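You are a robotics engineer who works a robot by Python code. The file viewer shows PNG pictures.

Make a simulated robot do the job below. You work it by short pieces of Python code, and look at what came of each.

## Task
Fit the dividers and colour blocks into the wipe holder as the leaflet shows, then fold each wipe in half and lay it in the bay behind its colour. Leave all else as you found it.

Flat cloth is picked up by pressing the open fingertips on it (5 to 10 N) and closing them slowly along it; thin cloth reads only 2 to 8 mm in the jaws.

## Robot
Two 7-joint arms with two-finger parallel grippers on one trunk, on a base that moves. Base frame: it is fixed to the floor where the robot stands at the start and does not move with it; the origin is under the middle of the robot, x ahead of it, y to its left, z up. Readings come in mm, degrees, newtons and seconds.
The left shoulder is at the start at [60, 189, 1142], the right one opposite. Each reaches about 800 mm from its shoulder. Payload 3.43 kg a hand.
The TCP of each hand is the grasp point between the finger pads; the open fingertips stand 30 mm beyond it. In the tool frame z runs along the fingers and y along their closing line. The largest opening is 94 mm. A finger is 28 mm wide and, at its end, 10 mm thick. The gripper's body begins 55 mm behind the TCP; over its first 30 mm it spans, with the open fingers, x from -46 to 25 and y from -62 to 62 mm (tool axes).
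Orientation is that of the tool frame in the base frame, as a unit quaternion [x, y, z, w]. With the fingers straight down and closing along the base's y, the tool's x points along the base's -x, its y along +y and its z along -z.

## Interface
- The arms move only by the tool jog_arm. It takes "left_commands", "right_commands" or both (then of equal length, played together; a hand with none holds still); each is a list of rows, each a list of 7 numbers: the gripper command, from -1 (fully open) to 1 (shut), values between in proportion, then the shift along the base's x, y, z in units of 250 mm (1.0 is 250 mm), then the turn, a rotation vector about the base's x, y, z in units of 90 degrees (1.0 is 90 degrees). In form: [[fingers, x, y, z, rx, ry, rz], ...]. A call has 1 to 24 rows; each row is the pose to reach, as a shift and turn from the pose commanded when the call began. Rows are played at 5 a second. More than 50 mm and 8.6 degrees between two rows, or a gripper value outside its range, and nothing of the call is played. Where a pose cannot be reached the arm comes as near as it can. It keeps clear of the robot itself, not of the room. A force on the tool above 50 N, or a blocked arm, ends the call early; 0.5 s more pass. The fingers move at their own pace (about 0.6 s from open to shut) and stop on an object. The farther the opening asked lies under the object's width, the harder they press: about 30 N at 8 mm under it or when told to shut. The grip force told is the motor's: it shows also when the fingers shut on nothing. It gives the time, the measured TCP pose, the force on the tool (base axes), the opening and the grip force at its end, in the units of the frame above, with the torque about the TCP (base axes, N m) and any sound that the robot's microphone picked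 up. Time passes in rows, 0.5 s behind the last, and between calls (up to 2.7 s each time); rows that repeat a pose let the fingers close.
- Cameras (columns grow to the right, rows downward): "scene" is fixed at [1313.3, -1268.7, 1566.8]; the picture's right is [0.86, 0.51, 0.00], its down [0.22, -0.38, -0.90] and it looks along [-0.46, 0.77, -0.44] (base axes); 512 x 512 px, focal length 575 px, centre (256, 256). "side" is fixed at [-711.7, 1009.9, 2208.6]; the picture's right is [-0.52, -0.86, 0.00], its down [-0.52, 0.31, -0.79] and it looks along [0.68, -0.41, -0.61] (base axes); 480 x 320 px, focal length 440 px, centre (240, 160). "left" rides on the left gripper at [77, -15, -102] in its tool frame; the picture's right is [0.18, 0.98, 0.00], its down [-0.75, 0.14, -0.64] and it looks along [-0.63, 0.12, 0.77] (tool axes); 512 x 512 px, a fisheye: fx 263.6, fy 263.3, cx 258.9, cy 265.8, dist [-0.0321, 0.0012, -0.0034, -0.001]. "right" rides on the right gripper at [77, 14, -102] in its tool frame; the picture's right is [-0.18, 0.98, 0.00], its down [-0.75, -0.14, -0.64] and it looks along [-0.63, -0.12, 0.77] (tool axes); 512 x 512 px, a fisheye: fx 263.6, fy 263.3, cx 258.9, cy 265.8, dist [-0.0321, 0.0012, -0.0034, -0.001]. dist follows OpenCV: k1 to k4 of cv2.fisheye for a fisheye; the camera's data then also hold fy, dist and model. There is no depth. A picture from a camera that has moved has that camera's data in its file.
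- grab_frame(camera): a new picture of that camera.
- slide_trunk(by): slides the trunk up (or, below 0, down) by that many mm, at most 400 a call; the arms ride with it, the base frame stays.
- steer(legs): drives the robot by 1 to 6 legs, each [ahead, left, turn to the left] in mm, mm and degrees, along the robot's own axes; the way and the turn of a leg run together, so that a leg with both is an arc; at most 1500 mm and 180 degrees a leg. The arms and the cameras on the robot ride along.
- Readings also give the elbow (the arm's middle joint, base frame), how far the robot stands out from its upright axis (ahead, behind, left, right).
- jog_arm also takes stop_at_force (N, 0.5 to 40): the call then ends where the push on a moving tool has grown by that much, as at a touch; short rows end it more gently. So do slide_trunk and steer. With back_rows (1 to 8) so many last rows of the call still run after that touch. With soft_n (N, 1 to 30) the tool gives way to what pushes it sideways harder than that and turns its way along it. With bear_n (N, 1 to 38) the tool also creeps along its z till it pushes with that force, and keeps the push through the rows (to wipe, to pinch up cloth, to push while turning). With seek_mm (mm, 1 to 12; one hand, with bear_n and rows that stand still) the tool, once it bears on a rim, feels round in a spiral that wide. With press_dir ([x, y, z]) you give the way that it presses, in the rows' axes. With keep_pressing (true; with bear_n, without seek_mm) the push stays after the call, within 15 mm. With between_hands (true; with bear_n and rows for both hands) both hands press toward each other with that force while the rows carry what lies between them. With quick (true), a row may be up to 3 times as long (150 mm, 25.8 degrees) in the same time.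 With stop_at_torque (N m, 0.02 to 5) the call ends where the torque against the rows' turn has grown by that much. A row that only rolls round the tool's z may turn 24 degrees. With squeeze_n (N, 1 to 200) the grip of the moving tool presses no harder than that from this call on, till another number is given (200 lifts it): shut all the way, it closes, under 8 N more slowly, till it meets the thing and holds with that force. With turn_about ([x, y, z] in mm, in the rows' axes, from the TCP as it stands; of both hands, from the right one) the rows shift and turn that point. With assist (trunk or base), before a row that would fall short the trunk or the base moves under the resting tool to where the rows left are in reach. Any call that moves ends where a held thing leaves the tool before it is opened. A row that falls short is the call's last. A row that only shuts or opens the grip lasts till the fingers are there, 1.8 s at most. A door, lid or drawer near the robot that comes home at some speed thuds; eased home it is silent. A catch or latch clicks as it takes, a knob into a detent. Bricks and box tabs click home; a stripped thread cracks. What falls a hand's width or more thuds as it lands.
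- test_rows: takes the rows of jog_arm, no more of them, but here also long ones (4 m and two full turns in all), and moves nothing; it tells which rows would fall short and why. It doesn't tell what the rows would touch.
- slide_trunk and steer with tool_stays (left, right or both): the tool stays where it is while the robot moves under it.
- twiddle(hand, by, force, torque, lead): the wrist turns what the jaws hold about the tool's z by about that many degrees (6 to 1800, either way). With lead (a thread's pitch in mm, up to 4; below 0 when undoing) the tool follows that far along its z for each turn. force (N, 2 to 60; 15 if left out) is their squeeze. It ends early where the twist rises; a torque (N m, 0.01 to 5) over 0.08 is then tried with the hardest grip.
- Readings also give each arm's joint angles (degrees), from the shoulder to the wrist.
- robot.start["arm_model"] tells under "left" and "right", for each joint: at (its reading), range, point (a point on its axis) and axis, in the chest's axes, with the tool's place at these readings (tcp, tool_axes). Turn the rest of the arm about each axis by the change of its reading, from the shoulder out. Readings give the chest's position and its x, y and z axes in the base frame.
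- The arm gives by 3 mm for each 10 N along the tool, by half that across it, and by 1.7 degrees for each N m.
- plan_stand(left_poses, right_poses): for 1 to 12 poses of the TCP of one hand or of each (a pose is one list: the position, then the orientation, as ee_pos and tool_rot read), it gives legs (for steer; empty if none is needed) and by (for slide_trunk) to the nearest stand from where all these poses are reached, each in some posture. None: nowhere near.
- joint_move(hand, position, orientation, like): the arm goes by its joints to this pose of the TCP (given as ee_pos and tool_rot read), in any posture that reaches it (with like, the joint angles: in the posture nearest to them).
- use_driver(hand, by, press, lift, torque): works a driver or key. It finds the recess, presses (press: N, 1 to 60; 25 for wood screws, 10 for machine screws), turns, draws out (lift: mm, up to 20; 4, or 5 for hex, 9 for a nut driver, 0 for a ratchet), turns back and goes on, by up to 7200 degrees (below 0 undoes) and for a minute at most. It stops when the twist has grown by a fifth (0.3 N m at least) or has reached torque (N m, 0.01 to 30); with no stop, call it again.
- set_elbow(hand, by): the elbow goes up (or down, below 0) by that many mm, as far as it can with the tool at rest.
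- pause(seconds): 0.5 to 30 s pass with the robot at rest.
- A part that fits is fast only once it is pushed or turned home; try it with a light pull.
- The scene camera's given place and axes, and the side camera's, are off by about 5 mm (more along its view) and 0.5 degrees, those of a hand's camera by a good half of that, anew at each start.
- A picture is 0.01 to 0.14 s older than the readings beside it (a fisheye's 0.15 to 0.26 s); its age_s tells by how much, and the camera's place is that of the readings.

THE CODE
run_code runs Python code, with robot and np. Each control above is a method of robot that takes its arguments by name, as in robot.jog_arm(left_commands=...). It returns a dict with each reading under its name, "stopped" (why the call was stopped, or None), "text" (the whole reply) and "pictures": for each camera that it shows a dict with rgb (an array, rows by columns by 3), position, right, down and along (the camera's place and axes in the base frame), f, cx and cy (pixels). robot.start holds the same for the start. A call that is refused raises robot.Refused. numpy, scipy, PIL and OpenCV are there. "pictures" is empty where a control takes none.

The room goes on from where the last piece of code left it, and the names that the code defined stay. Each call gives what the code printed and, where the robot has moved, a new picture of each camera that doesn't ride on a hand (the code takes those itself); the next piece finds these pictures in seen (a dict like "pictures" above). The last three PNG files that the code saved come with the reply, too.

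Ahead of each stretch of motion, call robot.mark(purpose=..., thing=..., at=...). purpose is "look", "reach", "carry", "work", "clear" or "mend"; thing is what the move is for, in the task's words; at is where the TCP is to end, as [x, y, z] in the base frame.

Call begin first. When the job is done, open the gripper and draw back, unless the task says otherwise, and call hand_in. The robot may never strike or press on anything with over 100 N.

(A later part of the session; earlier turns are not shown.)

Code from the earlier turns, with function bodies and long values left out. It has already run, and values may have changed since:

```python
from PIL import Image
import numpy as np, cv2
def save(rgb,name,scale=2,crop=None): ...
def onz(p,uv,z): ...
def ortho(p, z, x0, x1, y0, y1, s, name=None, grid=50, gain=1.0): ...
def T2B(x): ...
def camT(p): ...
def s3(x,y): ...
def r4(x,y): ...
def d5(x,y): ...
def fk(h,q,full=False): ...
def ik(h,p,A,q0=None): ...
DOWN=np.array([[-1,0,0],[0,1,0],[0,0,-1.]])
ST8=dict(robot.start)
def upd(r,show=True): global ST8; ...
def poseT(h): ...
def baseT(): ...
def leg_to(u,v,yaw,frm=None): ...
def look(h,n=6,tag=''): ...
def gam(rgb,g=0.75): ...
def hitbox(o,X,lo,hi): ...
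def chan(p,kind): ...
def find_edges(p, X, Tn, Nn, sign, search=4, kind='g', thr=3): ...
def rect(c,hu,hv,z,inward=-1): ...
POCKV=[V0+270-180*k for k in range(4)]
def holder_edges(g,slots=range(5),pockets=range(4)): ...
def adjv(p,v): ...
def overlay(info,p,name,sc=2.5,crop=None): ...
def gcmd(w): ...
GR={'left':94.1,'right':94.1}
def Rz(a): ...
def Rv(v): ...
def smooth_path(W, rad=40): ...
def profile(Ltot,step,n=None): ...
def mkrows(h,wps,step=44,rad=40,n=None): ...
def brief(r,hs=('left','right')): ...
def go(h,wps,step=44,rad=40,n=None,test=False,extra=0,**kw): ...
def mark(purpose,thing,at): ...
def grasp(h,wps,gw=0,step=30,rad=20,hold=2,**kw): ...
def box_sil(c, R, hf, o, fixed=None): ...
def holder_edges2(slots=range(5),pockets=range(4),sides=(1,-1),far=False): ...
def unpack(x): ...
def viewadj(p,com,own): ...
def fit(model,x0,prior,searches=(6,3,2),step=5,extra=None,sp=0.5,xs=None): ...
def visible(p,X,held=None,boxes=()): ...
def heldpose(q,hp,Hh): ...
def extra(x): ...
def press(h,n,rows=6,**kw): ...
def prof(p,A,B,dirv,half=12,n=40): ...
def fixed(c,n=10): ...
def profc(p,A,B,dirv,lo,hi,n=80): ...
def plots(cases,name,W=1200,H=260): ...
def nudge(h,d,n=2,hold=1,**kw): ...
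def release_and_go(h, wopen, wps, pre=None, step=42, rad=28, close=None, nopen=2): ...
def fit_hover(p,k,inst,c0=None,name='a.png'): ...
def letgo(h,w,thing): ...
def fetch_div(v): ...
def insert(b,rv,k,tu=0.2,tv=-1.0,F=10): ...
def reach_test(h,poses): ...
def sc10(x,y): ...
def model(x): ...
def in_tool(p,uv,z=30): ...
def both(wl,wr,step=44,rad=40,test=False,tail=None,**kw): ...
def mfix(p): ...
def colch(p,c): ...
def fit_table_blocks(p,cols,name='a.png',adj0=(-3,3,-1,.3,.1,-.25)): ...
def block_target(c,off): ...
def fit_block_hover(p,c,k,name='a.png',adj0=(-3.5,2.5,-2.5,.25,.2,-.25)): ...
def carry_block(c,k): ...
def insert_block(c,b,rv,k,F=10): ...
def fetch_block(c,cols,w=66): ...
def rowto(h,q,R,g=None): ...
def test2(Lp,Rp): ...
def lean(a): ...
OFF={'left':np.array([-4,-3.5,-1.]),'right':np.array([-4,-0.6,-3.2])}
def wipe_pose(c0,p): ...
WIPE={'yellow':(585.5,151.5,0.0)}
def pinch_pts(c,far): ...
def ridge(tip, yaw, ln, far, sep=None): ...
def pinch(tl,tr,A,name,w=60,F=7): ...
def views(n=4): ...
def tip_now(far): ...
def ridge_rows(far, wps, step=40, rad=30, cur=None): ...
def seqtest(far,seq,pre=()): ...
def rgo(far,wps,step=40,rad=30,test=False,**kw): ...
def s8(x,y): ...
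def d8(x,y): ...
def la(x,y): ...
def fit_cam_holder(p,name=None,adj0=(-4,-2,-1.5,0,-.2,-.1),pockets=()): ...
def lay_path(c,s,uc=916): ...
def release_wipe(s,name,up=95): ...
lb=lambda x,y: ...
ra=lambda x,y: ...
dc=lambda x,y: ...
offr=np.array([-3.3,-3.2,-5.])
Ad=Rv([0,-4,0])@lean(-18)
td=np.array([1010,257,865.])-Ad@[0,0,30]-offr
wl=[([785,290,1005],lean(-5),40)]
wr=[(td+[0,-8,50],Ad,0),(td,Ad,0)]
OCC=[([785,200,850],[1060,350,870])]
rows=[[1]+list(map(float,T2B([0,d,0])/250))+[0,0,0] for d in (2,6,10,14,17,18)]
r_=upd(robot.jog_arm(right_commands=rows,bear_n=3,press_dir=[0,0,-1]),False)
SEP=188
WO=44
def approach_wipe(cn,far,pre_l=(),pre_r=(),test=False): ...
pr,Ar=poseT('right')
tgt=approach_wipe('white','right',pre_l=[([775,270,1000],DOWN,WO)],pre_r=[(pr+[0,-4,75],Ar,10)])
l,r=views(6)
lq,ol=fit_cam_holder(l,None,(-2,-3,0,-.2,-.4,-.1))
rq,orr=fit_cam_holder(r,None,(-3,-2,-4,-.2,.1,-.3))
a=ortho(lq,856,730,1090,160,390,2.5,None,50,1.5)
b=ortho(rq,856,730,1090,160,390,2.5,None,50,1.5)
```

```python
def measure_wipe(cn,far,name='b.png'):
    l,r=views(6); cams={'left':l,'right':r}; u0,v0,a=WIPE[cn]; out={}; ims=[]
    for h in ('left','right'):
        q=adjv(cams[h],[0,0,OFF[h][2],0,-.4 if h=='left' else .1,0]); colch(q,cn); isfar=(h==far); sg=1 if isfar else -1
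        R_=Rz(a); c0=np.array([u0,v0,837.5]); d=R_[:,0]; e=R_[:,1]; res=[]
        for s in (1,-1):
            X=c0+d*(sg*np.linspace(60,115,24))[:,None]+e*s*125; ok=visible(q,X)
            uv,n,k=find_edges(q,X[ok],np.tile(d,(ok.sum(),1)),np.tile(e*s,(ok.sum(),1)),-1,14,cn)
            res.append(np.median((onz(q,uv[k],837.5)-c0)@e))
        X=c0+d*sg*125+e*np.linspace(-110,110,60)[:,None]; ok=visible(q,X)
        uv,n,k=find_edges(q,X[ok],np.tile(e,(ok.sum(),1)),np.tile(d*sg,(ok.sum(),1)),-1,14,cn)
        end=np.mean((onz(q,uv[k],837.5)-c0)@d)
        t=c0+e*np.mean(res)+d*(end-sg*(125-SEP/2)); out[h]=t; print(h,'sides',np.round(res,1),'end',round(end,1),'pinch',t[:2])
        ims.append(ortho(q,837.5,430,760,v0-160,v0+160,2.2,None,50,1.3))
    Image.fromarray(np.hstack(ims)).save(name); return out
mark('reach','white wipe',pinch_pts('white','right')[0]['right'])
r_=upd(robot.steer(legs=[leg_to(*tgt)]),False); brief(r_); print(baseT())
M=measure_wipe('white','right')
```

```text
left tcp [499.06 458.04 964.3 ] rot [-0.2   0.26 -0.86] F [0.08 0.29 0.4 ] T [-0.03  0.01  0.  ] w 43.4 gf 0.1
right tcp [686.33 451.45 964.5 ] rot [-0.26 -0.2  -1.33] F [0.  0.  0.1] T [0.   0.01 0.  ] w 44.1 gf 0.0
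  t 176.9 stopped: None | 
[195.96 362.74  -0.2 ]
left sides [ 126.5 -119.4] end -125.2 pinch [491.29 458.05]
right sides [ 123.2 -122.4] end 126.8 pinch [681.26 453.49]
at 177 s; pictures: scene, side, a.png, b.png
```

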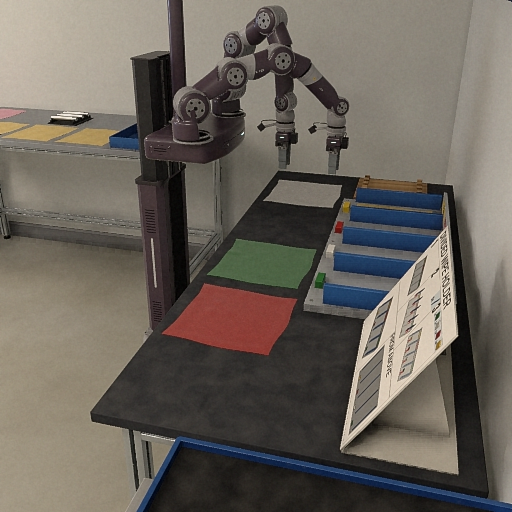

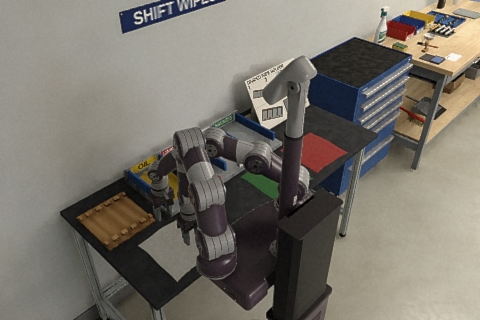

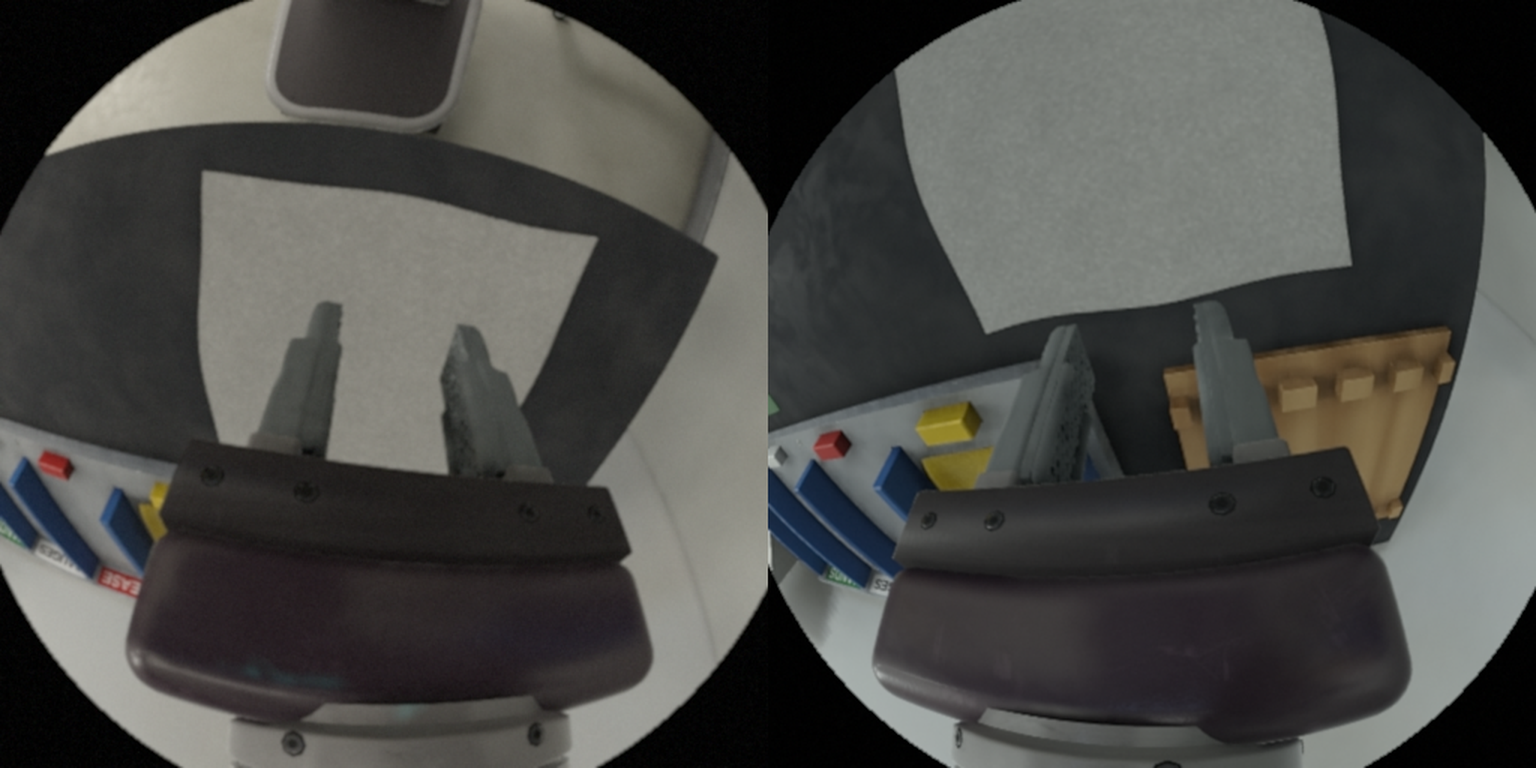

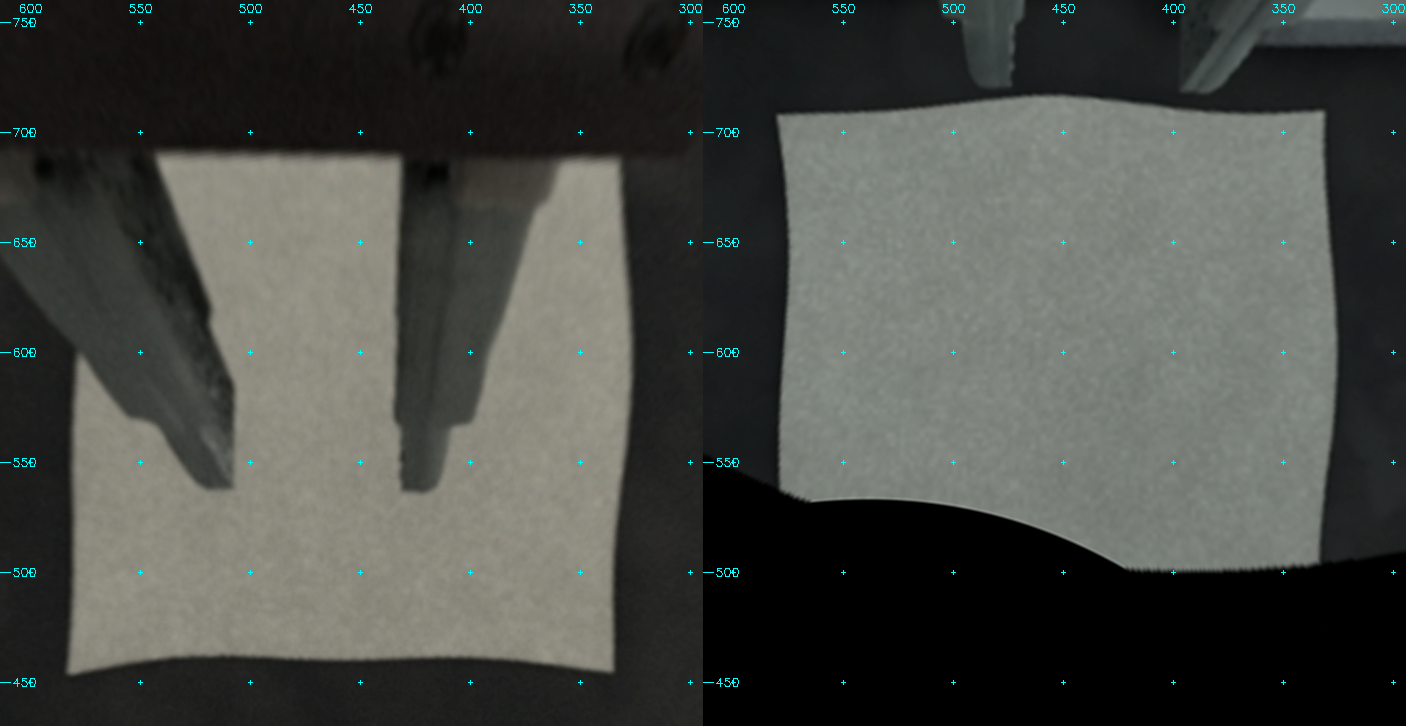

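```python
def pinch(tl,tr,A,name,w=44,F=7,ws=None):
    mark('reach',name,tr)
    both([(tl,A,w)],[(tr,A,w)],step=32)
    mark('work',name,tr-[0,0,2])
    ws=[w]*2+[37,30,23,16,0,0] if ws is None else ws
    rows=[[gcmd(x),0,0,0,0,0,0] for x in ws]
    r=upd(robot.jog_arm(left_commands=rows,right_commands=rows,bear_n=F),False); GR['left']=GR['right']=0; brief(r); return r
def after_pinch(cn):
    l,r=views(6); v0=WIPE[cn][1]
    a=ortho(adjv(l,[0,0,-1,0,-.4,0]),837.5,430,760,v0-160,v0+160,2.2,None,50,1.3); b=ortho(adjv(r,[0,0,-3.2,0,.1,0]),837.5,430,760,v0-160,v0+160,2.2,None,50,1.3)
    Image.fromarray(np.hstack([a,b])).save('b.png')
    save(np.hstack([gam(l['rgb'])[150:260,215:325],gam(r['rgb'])[150:260,185:295]]),'c.png',6); return l,r
pinch(np.array([492,457.7,872.5]),np.array([680.5,453.3,874.5]),Rz(-.4)@DOWN,'white wipe')
l,r=after_pinch('white')
```

```text
left tcp [492.45 457.33 872.6 ] rot [ 0.1  -0.13 -0.3 ] F [0.03 0.1  0.5 ] T [-0.01 -0.01  0.  ] w 43.4 gf 0.1
right tcp [681.18 452.72 874.1 ] rot [ 0.11 -0.01 -0.3 ] F [ 0.1  -0.03  0.  ] T [-0.01  0.02  0.  ] w 44.1 gf 0.0
  t 178.4 stopped: None | left joints allow a turn about the tool's z of: [190.0, -310.0] | right joints allow a turn about the tool's z of: [140.0, -200.0]
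left tcp [492.04 456.2  870.5 ] rot [ 0.2  -0.26 -0.41] F [ 0.8  -0.11  5.2 ] T [-0.01  0.04  0.02] w 2.4 gf 30.3
right tcp [681.38 452.67 872.4 ] rot [ 0.01  0.11 -0.18] F [-1.38 -1.29  7.4 ] T [-0.05  0.02  0.02] w 2.4 gf 29.9
  t 180.7 stopped: None | left joints allow a turn about the tool's z of: [190.0, -310.0] | right joints allow a turn about the tool's z of: [140.0, -200.0]
at 181 s; pictures: scene, side, a.png, b.png, c.png
```

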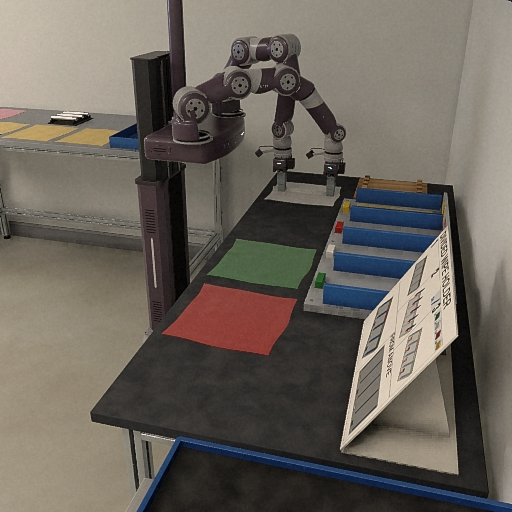

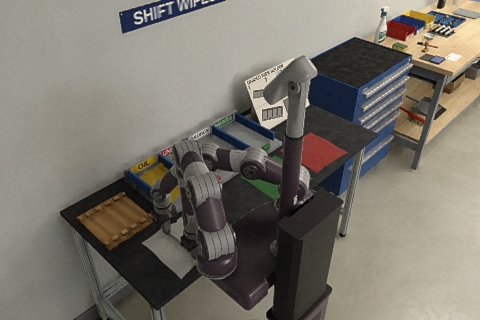

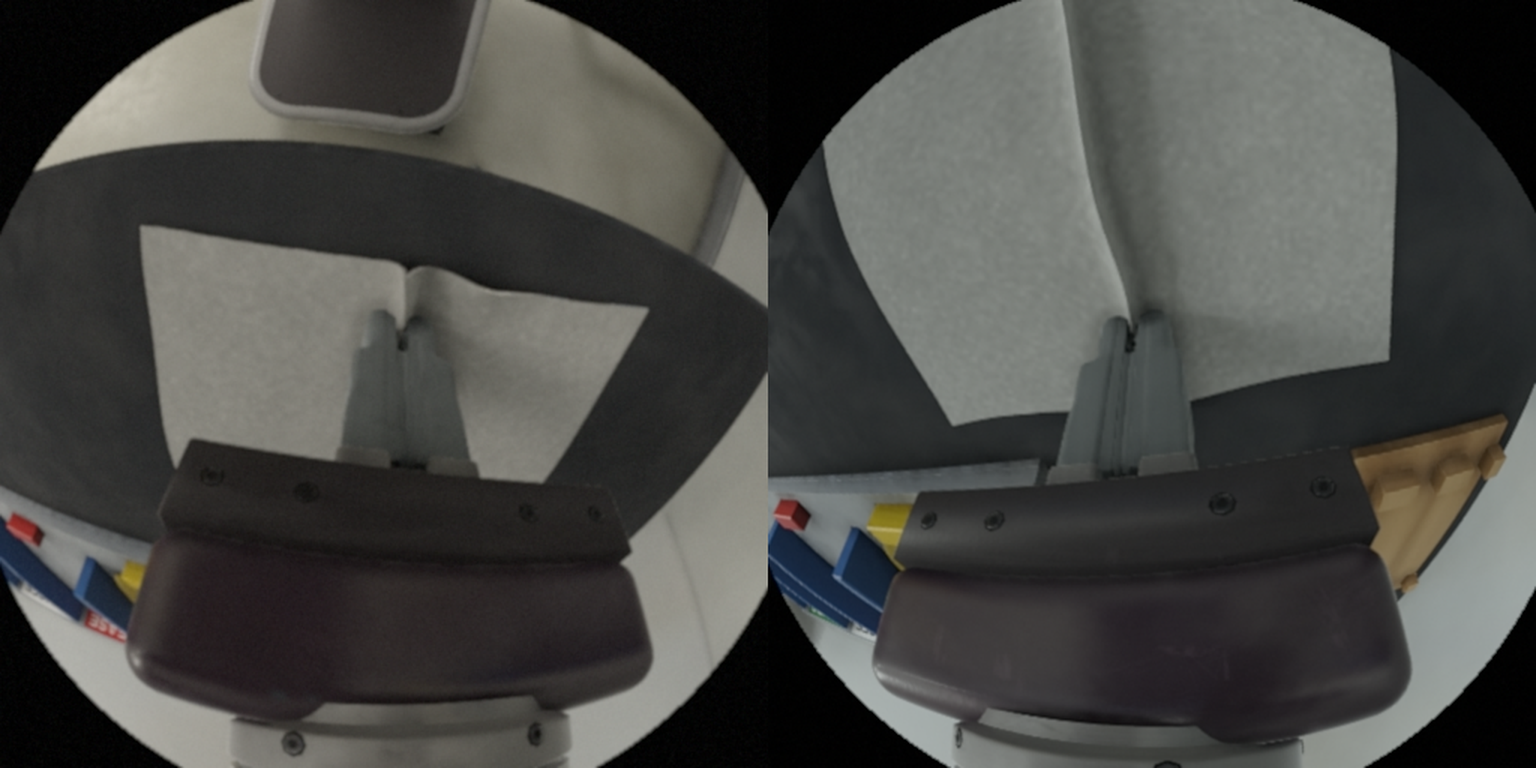

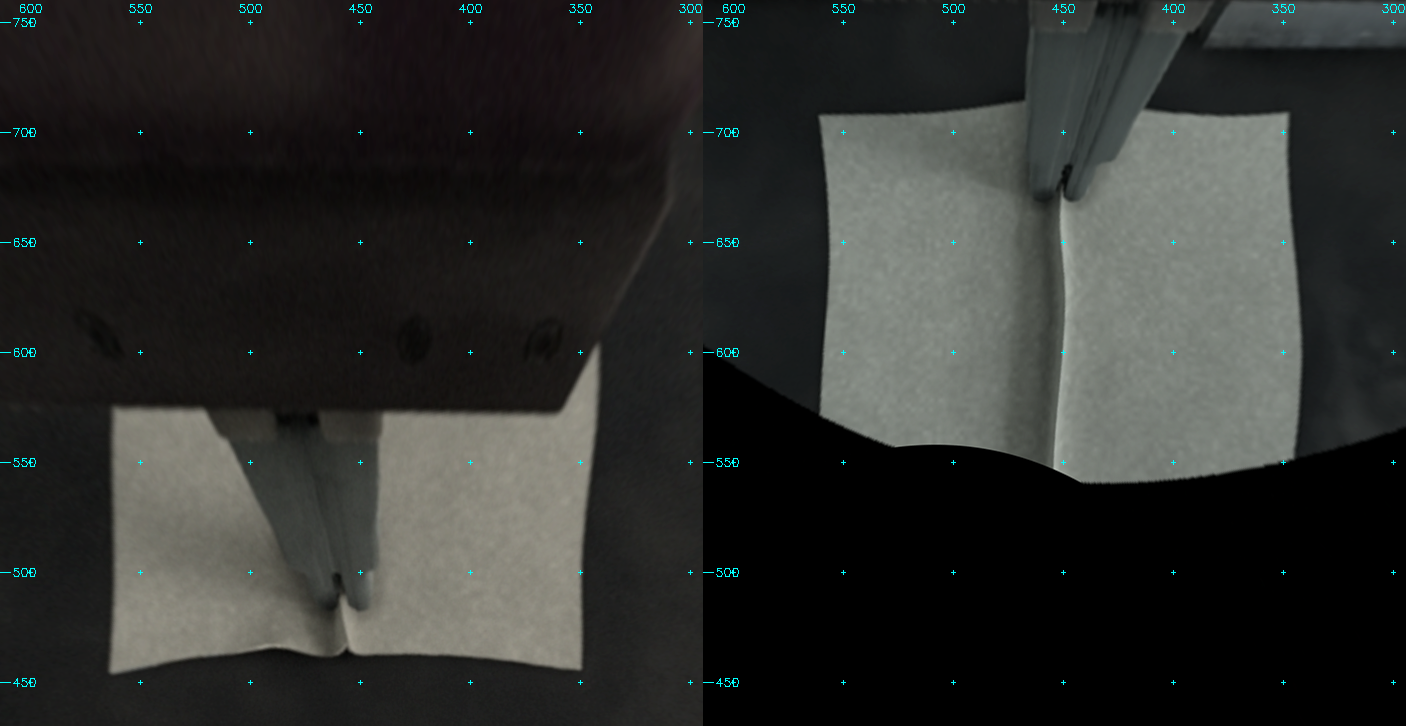

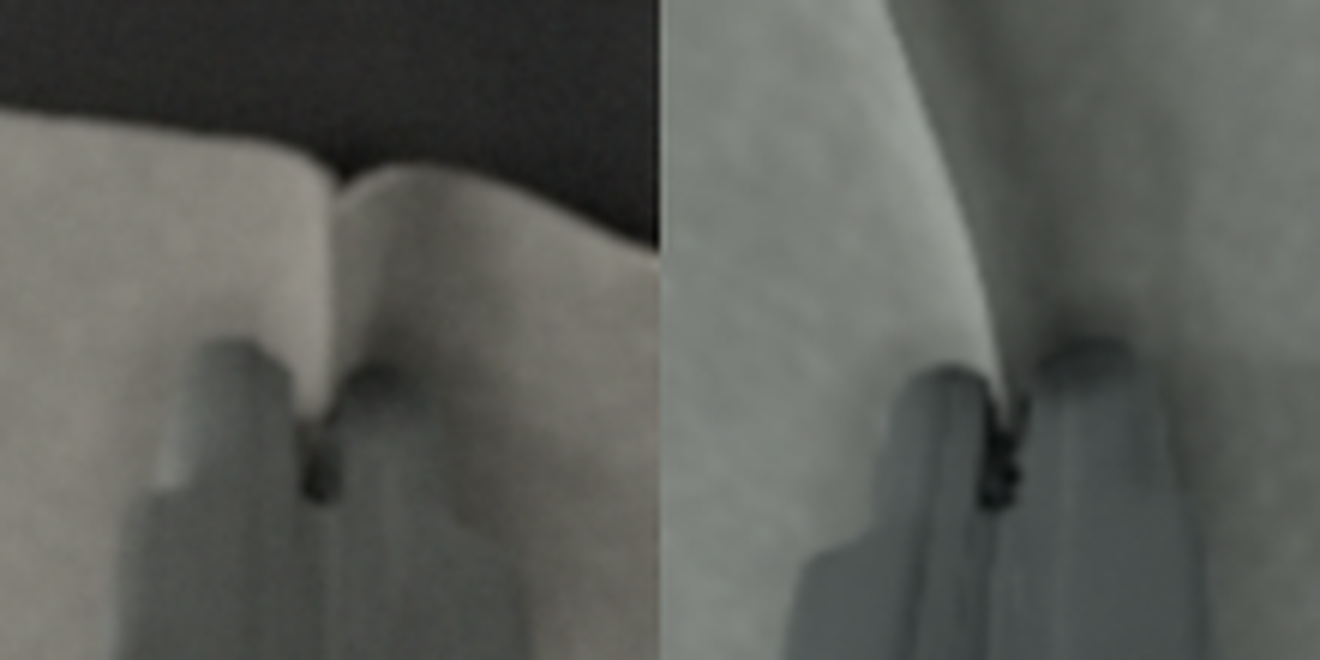

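```python
def carry_wipe(cn,k,far):
    global SEP
    s=1 if far=='left' else -1; c=POCKV[k]; near='left' if far=='right' else 'right'
    pf,pn=poseT(far)[0]+OFF[far],poseT(near)[0]+OFF[near]; d=pf-pn
    SEP=float(np.hypot(*d[:2]))-0.5; yaw=WIPE[cn][2]
    b0=baseT(); tgt=(470,c+s*154,0); shl=np.array([tgt[0]-b0[0],tgt[1]-b0[1],0]); a=tip_now(far); fin=np.array([914,c-s*33,1026]); e=fin-shl
    wp=[(np.r_[a[:2],955],yaw,0,0),(np.r_[(a+(e-a)*.45)[:2],1008],yaw/2,s*12,0),(e,0,s*25,0)]
    n,tt=rgo(far,wp,step=24,rad=25,test=True); print(n,tt,SEP); assert tt.startswith('every')
    mark('work',cn+' wipe',ridge(e,0,s*25,far)[far][0]); rgo(far,wp,step=24,rad=25)
    assert ST8['left_gripper_width']>1 and ST8['right_gripper_width']>1
    mark('carry',cn+' wipe',ridge(fin,0,s*25,far)[far][0])
    r_=upd(robot.steer(legs=[leg_to(*tgt)]),False); brief(r_); print(baseT(),tip_now(far))
carry_wipe('white',2,'right')
l,r=views()
S4=fixed('scene',6); save(gam(S4['rgb']),'b.png',8,(305,150,465,300))
D4=fixed('side',6); save(gam(D4['rgb']),'c.png',8,(160,80,290,200))
```

```text
13 every row is in reach 188.84034595852995
left tcp [ 550.11  541.57 1052.5 ] rot [24.68  0.01  0.05] F [ 0.95  0.06 -0.1 ] T [-0.04  0.03  0.03] w 2.4 gf 30.4
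right tcp [ 738.11  537.68 1053.6 ] rot [25.16 -0.05 -0.39] F [-0.22 -0.04 -0.1 ] T [-0.03  0.04  0.02] w 2.4 gf 30.4
  t 183.7 stopped: None | left joints allow a turn about the tool's z of: [220.0, -130.0] | right joints allow a turn about the tool's z of: [150.0, -190.0]
left tcp [ 819.74  -69.12 1052.2 ] rot [24.92 -0.02 -0.64] F [ 0.78  0.21 -0.4 ] T [-0.04  0.    0.02] w 2.4 gf 29.7
right tcp [1007.8   -75.51 1053.3 ] rot [25.14 -0.16 -0.87] F [-0.35 -0.53  0.1 ] T [0.01 0.04 0.02] w 2.4 gf 30.0
  t 187.9 stopped: None | 
[ 464.69 -246.68   -1.1 ] [ 909.9   -61.67 1023.47]
at 189 s; pictures: scene, side, a.png, b.png, c.png
```

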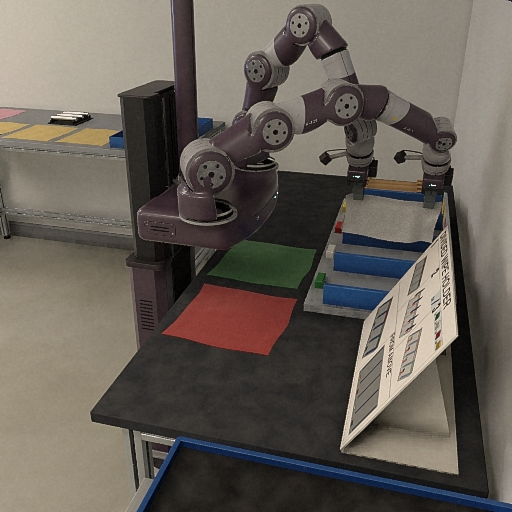

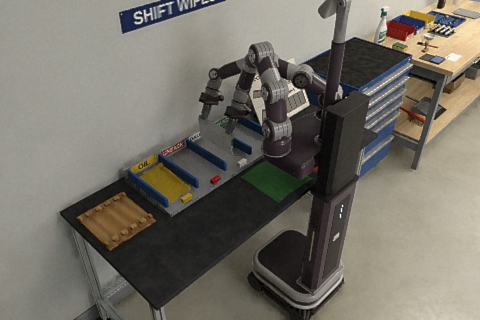

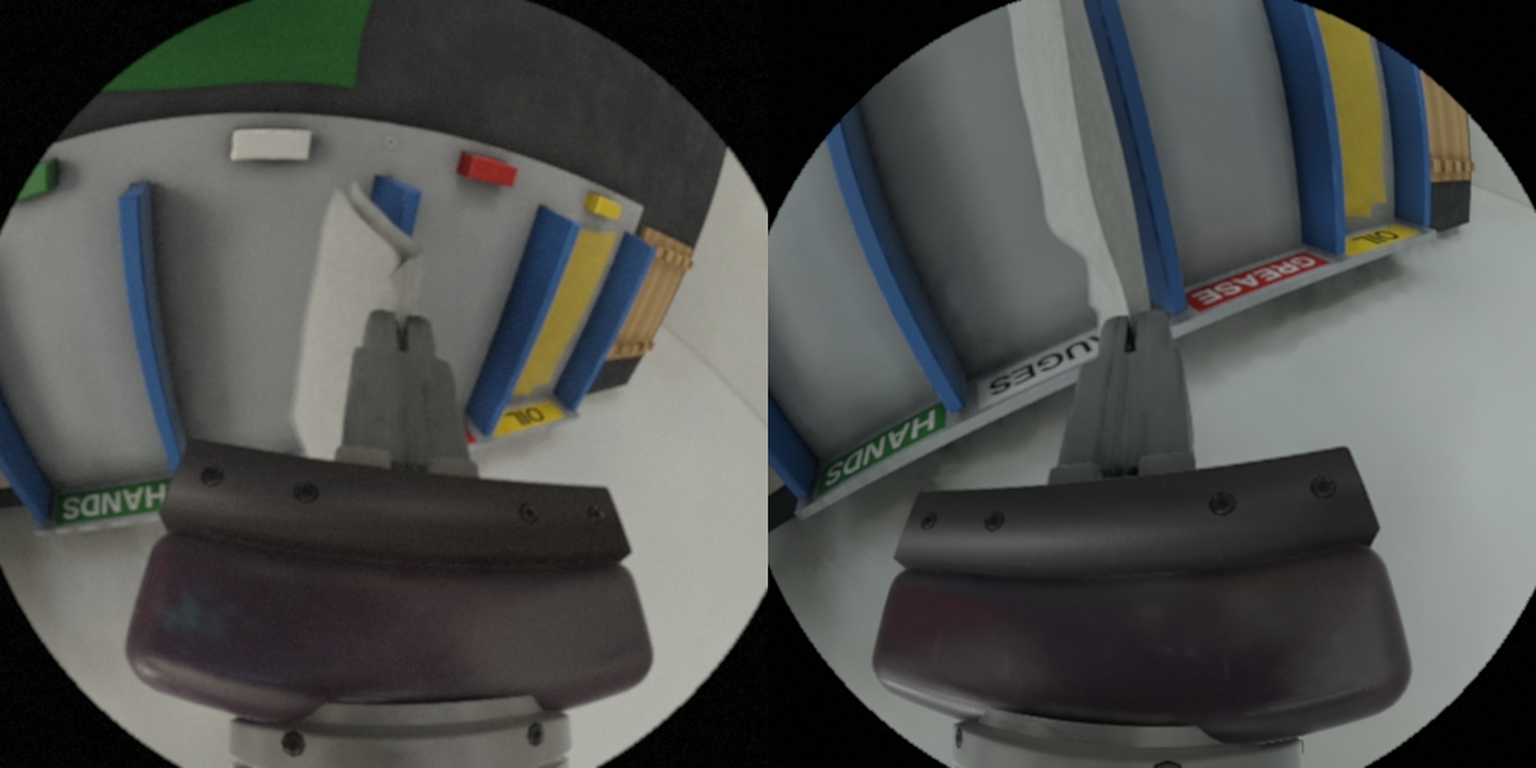

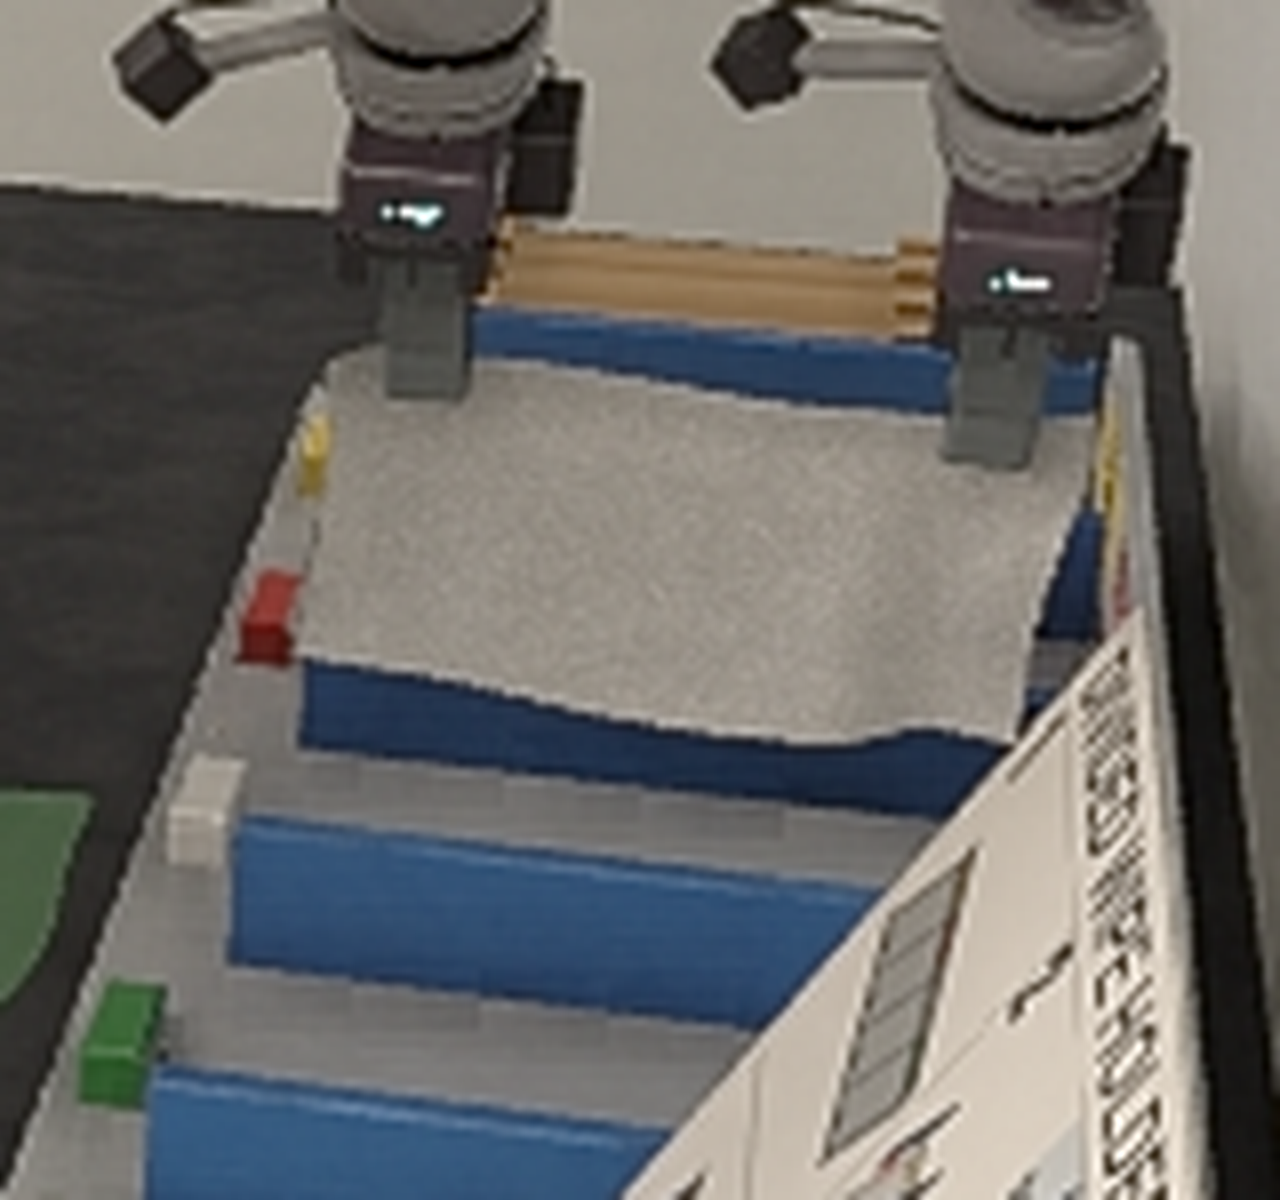

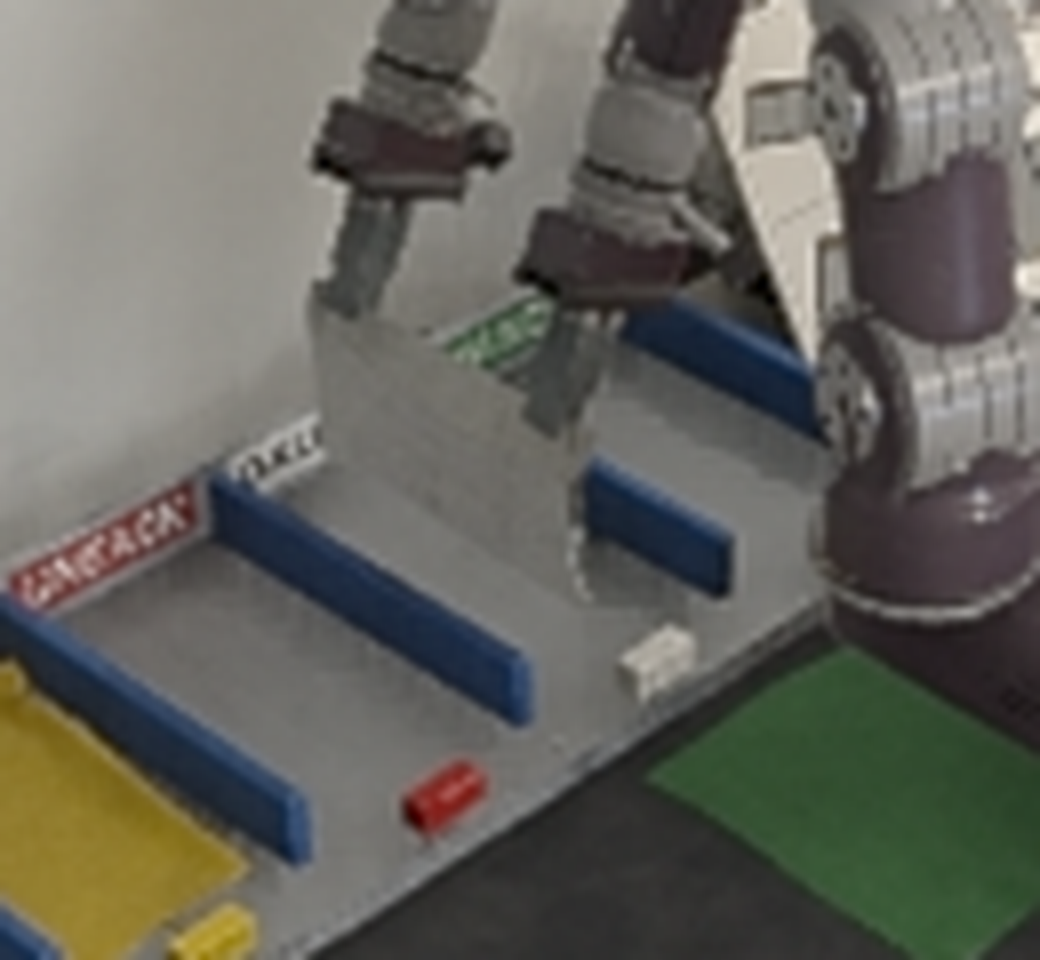

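```python
def lay_path(c,s,uc=916,dv=0):
    return [(np.array([uc,c-s*a+dv,z]),0,s*ln,0) for a,z,ln in ((42,1003,25),(58,970,25),(1,923,22),(-44,866,16))]
def lay(cn,k,far,**kw):
    s=1 if far=='left' else -1; wp=lay_path(POCKV[k],s,**kw)
    n,tt=rgo(far,wp,step=18,rad=14,test=True); print(n,tt); assert tt.startswith('every')
    mark('carry',cn+' wipe',ridge(*wp[-1][:3],far)[far][0]); rgo(far,wp,step=18,rad=14)
def bay_view(k,n=6,s=2.5):
    global OCC
    l,r=views(n); c=POCKV[k]; OCC=[([785,c-75,850],[1060,c+75,872])]
    lq,ol=fit_cam_holder(l,None,(-2,-3,0,-.2,-.4,-.1)); rq,orr=fit_cam_holder(r,None,(-3,-2,-4,0,.1,-.3))
    a=ortho(lq,856,730,1090,c-115,c+115,s,None,50,1.4); b=ortho(rq,856,730,1090,c-115,c+115,s,None,50,1.4)
    Image.fromarray(np.hstack([a,b])).save('b.png'); return lq,rq
lay('white',2,'right')
lq,rq=bay_view(2)
```

```text
13 right hand would fall short: row 3 (row 3: joint 6 at its end (1 is at the shoulder); short by 9.0 mm and 0.0 degrees; another posture of the arm reaches the last pose; with assist the robot looks for a place from which the rows are in reach)
Traceback (most recent call last):
  File "code81", line 14, in <module>
    lay('white',2,'right')
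    ~~~^^^^^^^^^^^^^^^^^^^
  File "code81", line 6, in lay
    n,tt=rgo(far,wp,step=18,rad=14,test=True); print(n,tt); assert tt.startswith('every')
                                                                   ~~~~~~~~~~~~~^^^^^^^^^
AssertionError
at 189 s; pictures: scene, side
```

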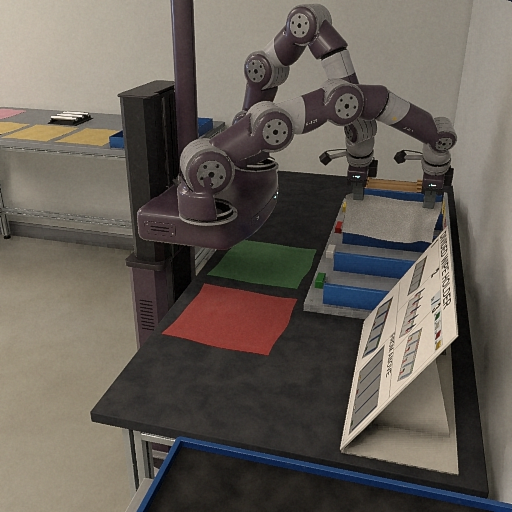

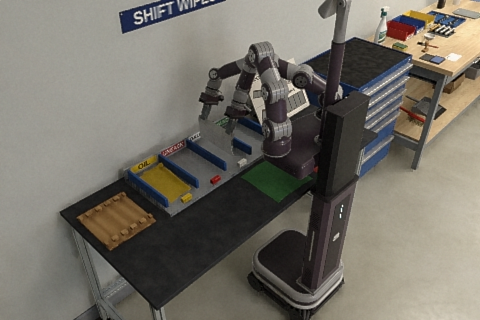

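```python
def lay_path(c,s,uc=916,dv=0,top=29):
    return [(np.array([uc+du,c-s*a+dv,z]),0,s*ln,0) for a,z,ln,du in ((38,1000,top-1,-3),(57,970,top,-1),(1,923,23,0),(-44,866,16,0))]
lay('white',2,'right')
lq,rq=bay_view(2)
```

```text
13 every row is in reach
left tcp [ 825.07 -134.63  895.7 ] rot [16.22 -0.16  0.1 ] F [0.71 0.33 0.1 ] T [-0.01  0.02  0.01] w 2.4 gf 30.3
right tcp [1014.31 -136.99  898.5 ] rot [15.87 -0.12 -0.03] F [-0.42 -0.41  0.6 ] T [ 0.04 -0.    0.  ] w 2.4 gf 29.6
  t 192.4 stopped: None | left joints allow a turn about the tool's z of: [250.0, -120.0] | right joints allow a turn about the tool's z of: [160.0, -180.0]
left adj [-2.68 -3.72 -2.46 -0.06 -0.69 -0.25] tcp off [-1.38 -4.16 -1.56] 380 0.15
right adj [-3.58 -3.5  -4.11  0.06  0.28 -0.23] tcp off [-4.05 -3.7  -4.48] 124 0.11
at 192 s; pictures: scene, side, a.png, b.png
```

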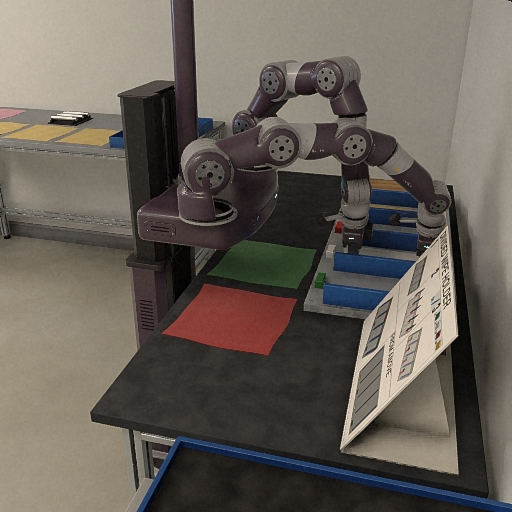

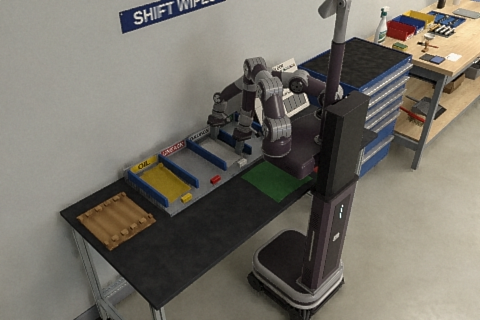

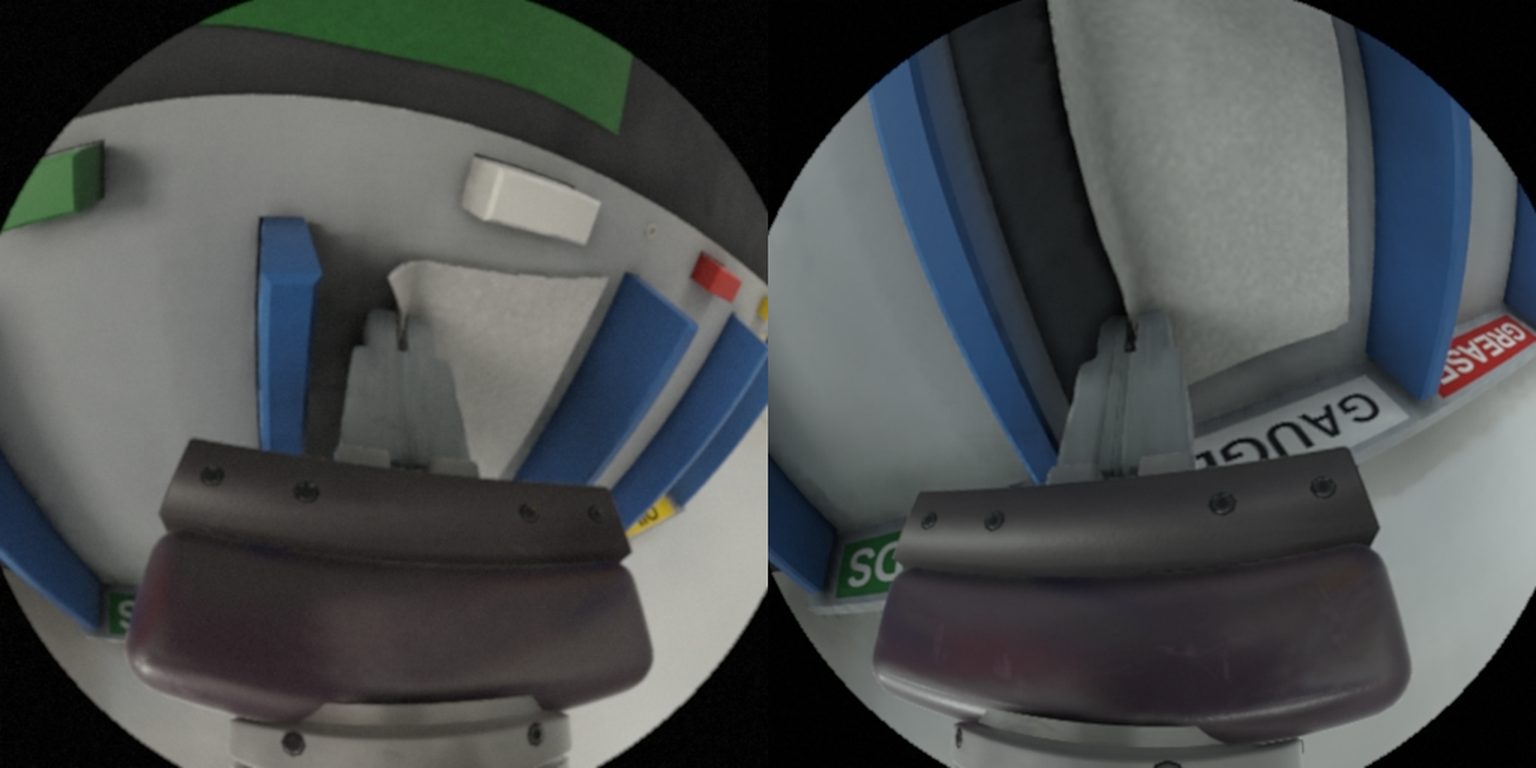

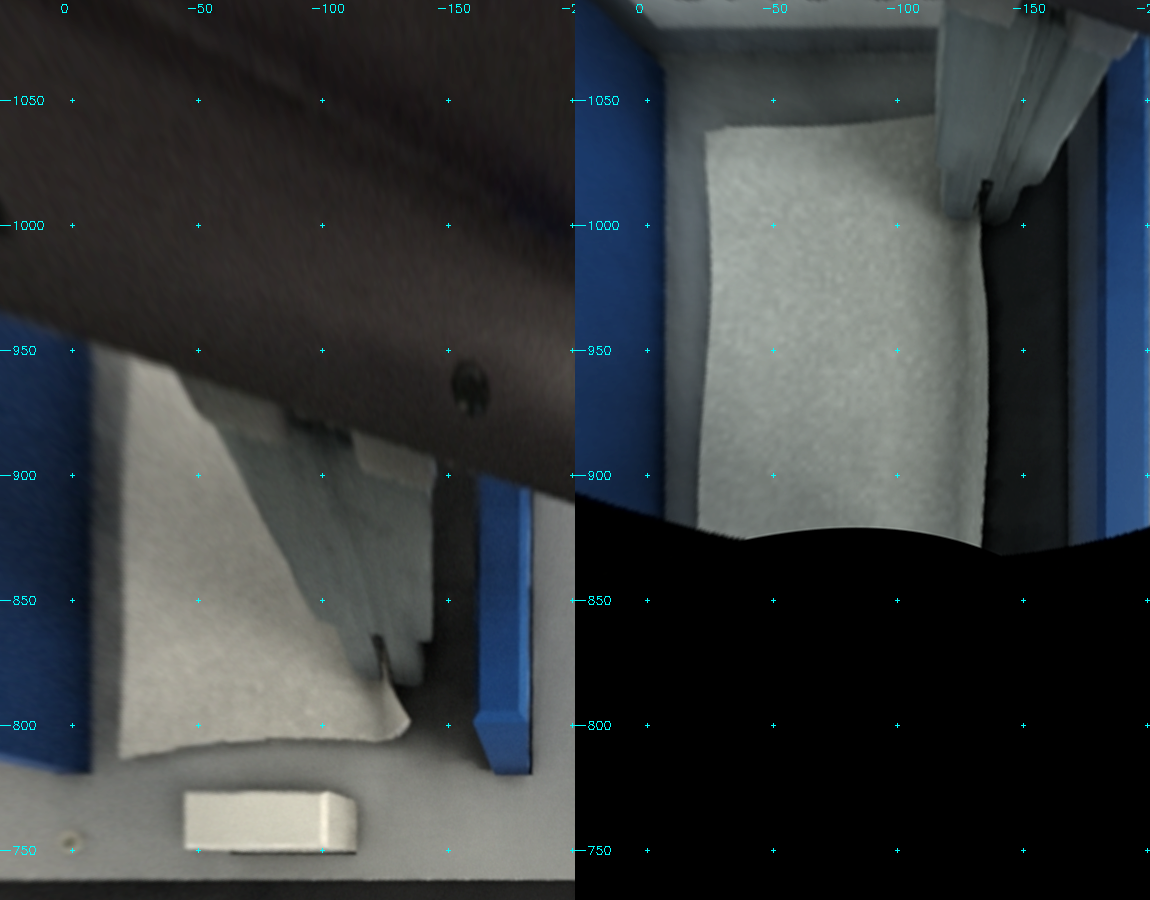

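```python
release_wipe(-1,'white wipe',up=75)
lq,rq=bay_view(2)
D4=fixed('side',10); save(np.clip(D4['rgb']*1.4,0,255),'c.png',10,(130,110,260,215))
```

```text
left tcp [ 825.47 -150.89  972.  ] rot [15.98 -0.13 -0.03] F [0.27 0.24 0.  ] T [-0.03  0.02  0.01] w 26.2 gf 0.0
right tcp [1014.77 -154.2   973.9 ] rot [15.85 -0.23 -0.03] F [ 0.14 -0.24  0.  ] T [0.02 0.   0.  ] w 26.2 gf 0.0
  t 194.4 stopped: None | left joints allow a turn about the tool's z of: [230.0, -120.0] | right joints allow a turn about the tool's z of: [160.0, -180.0]
left adj [-4.82 -2.93 -0.27 -0.34 -0.72 -0.29] tcp off [-3.44 -3.88  0.46] 606 0.14
right adj [-4.93 -2.54 -2.43 -0.   -0.   -0.29] tcp off [-4.9  -2.93 -2.43] 262 0.22
at 194 s; pictures: scene, side, a.png, b.png, c.png
```

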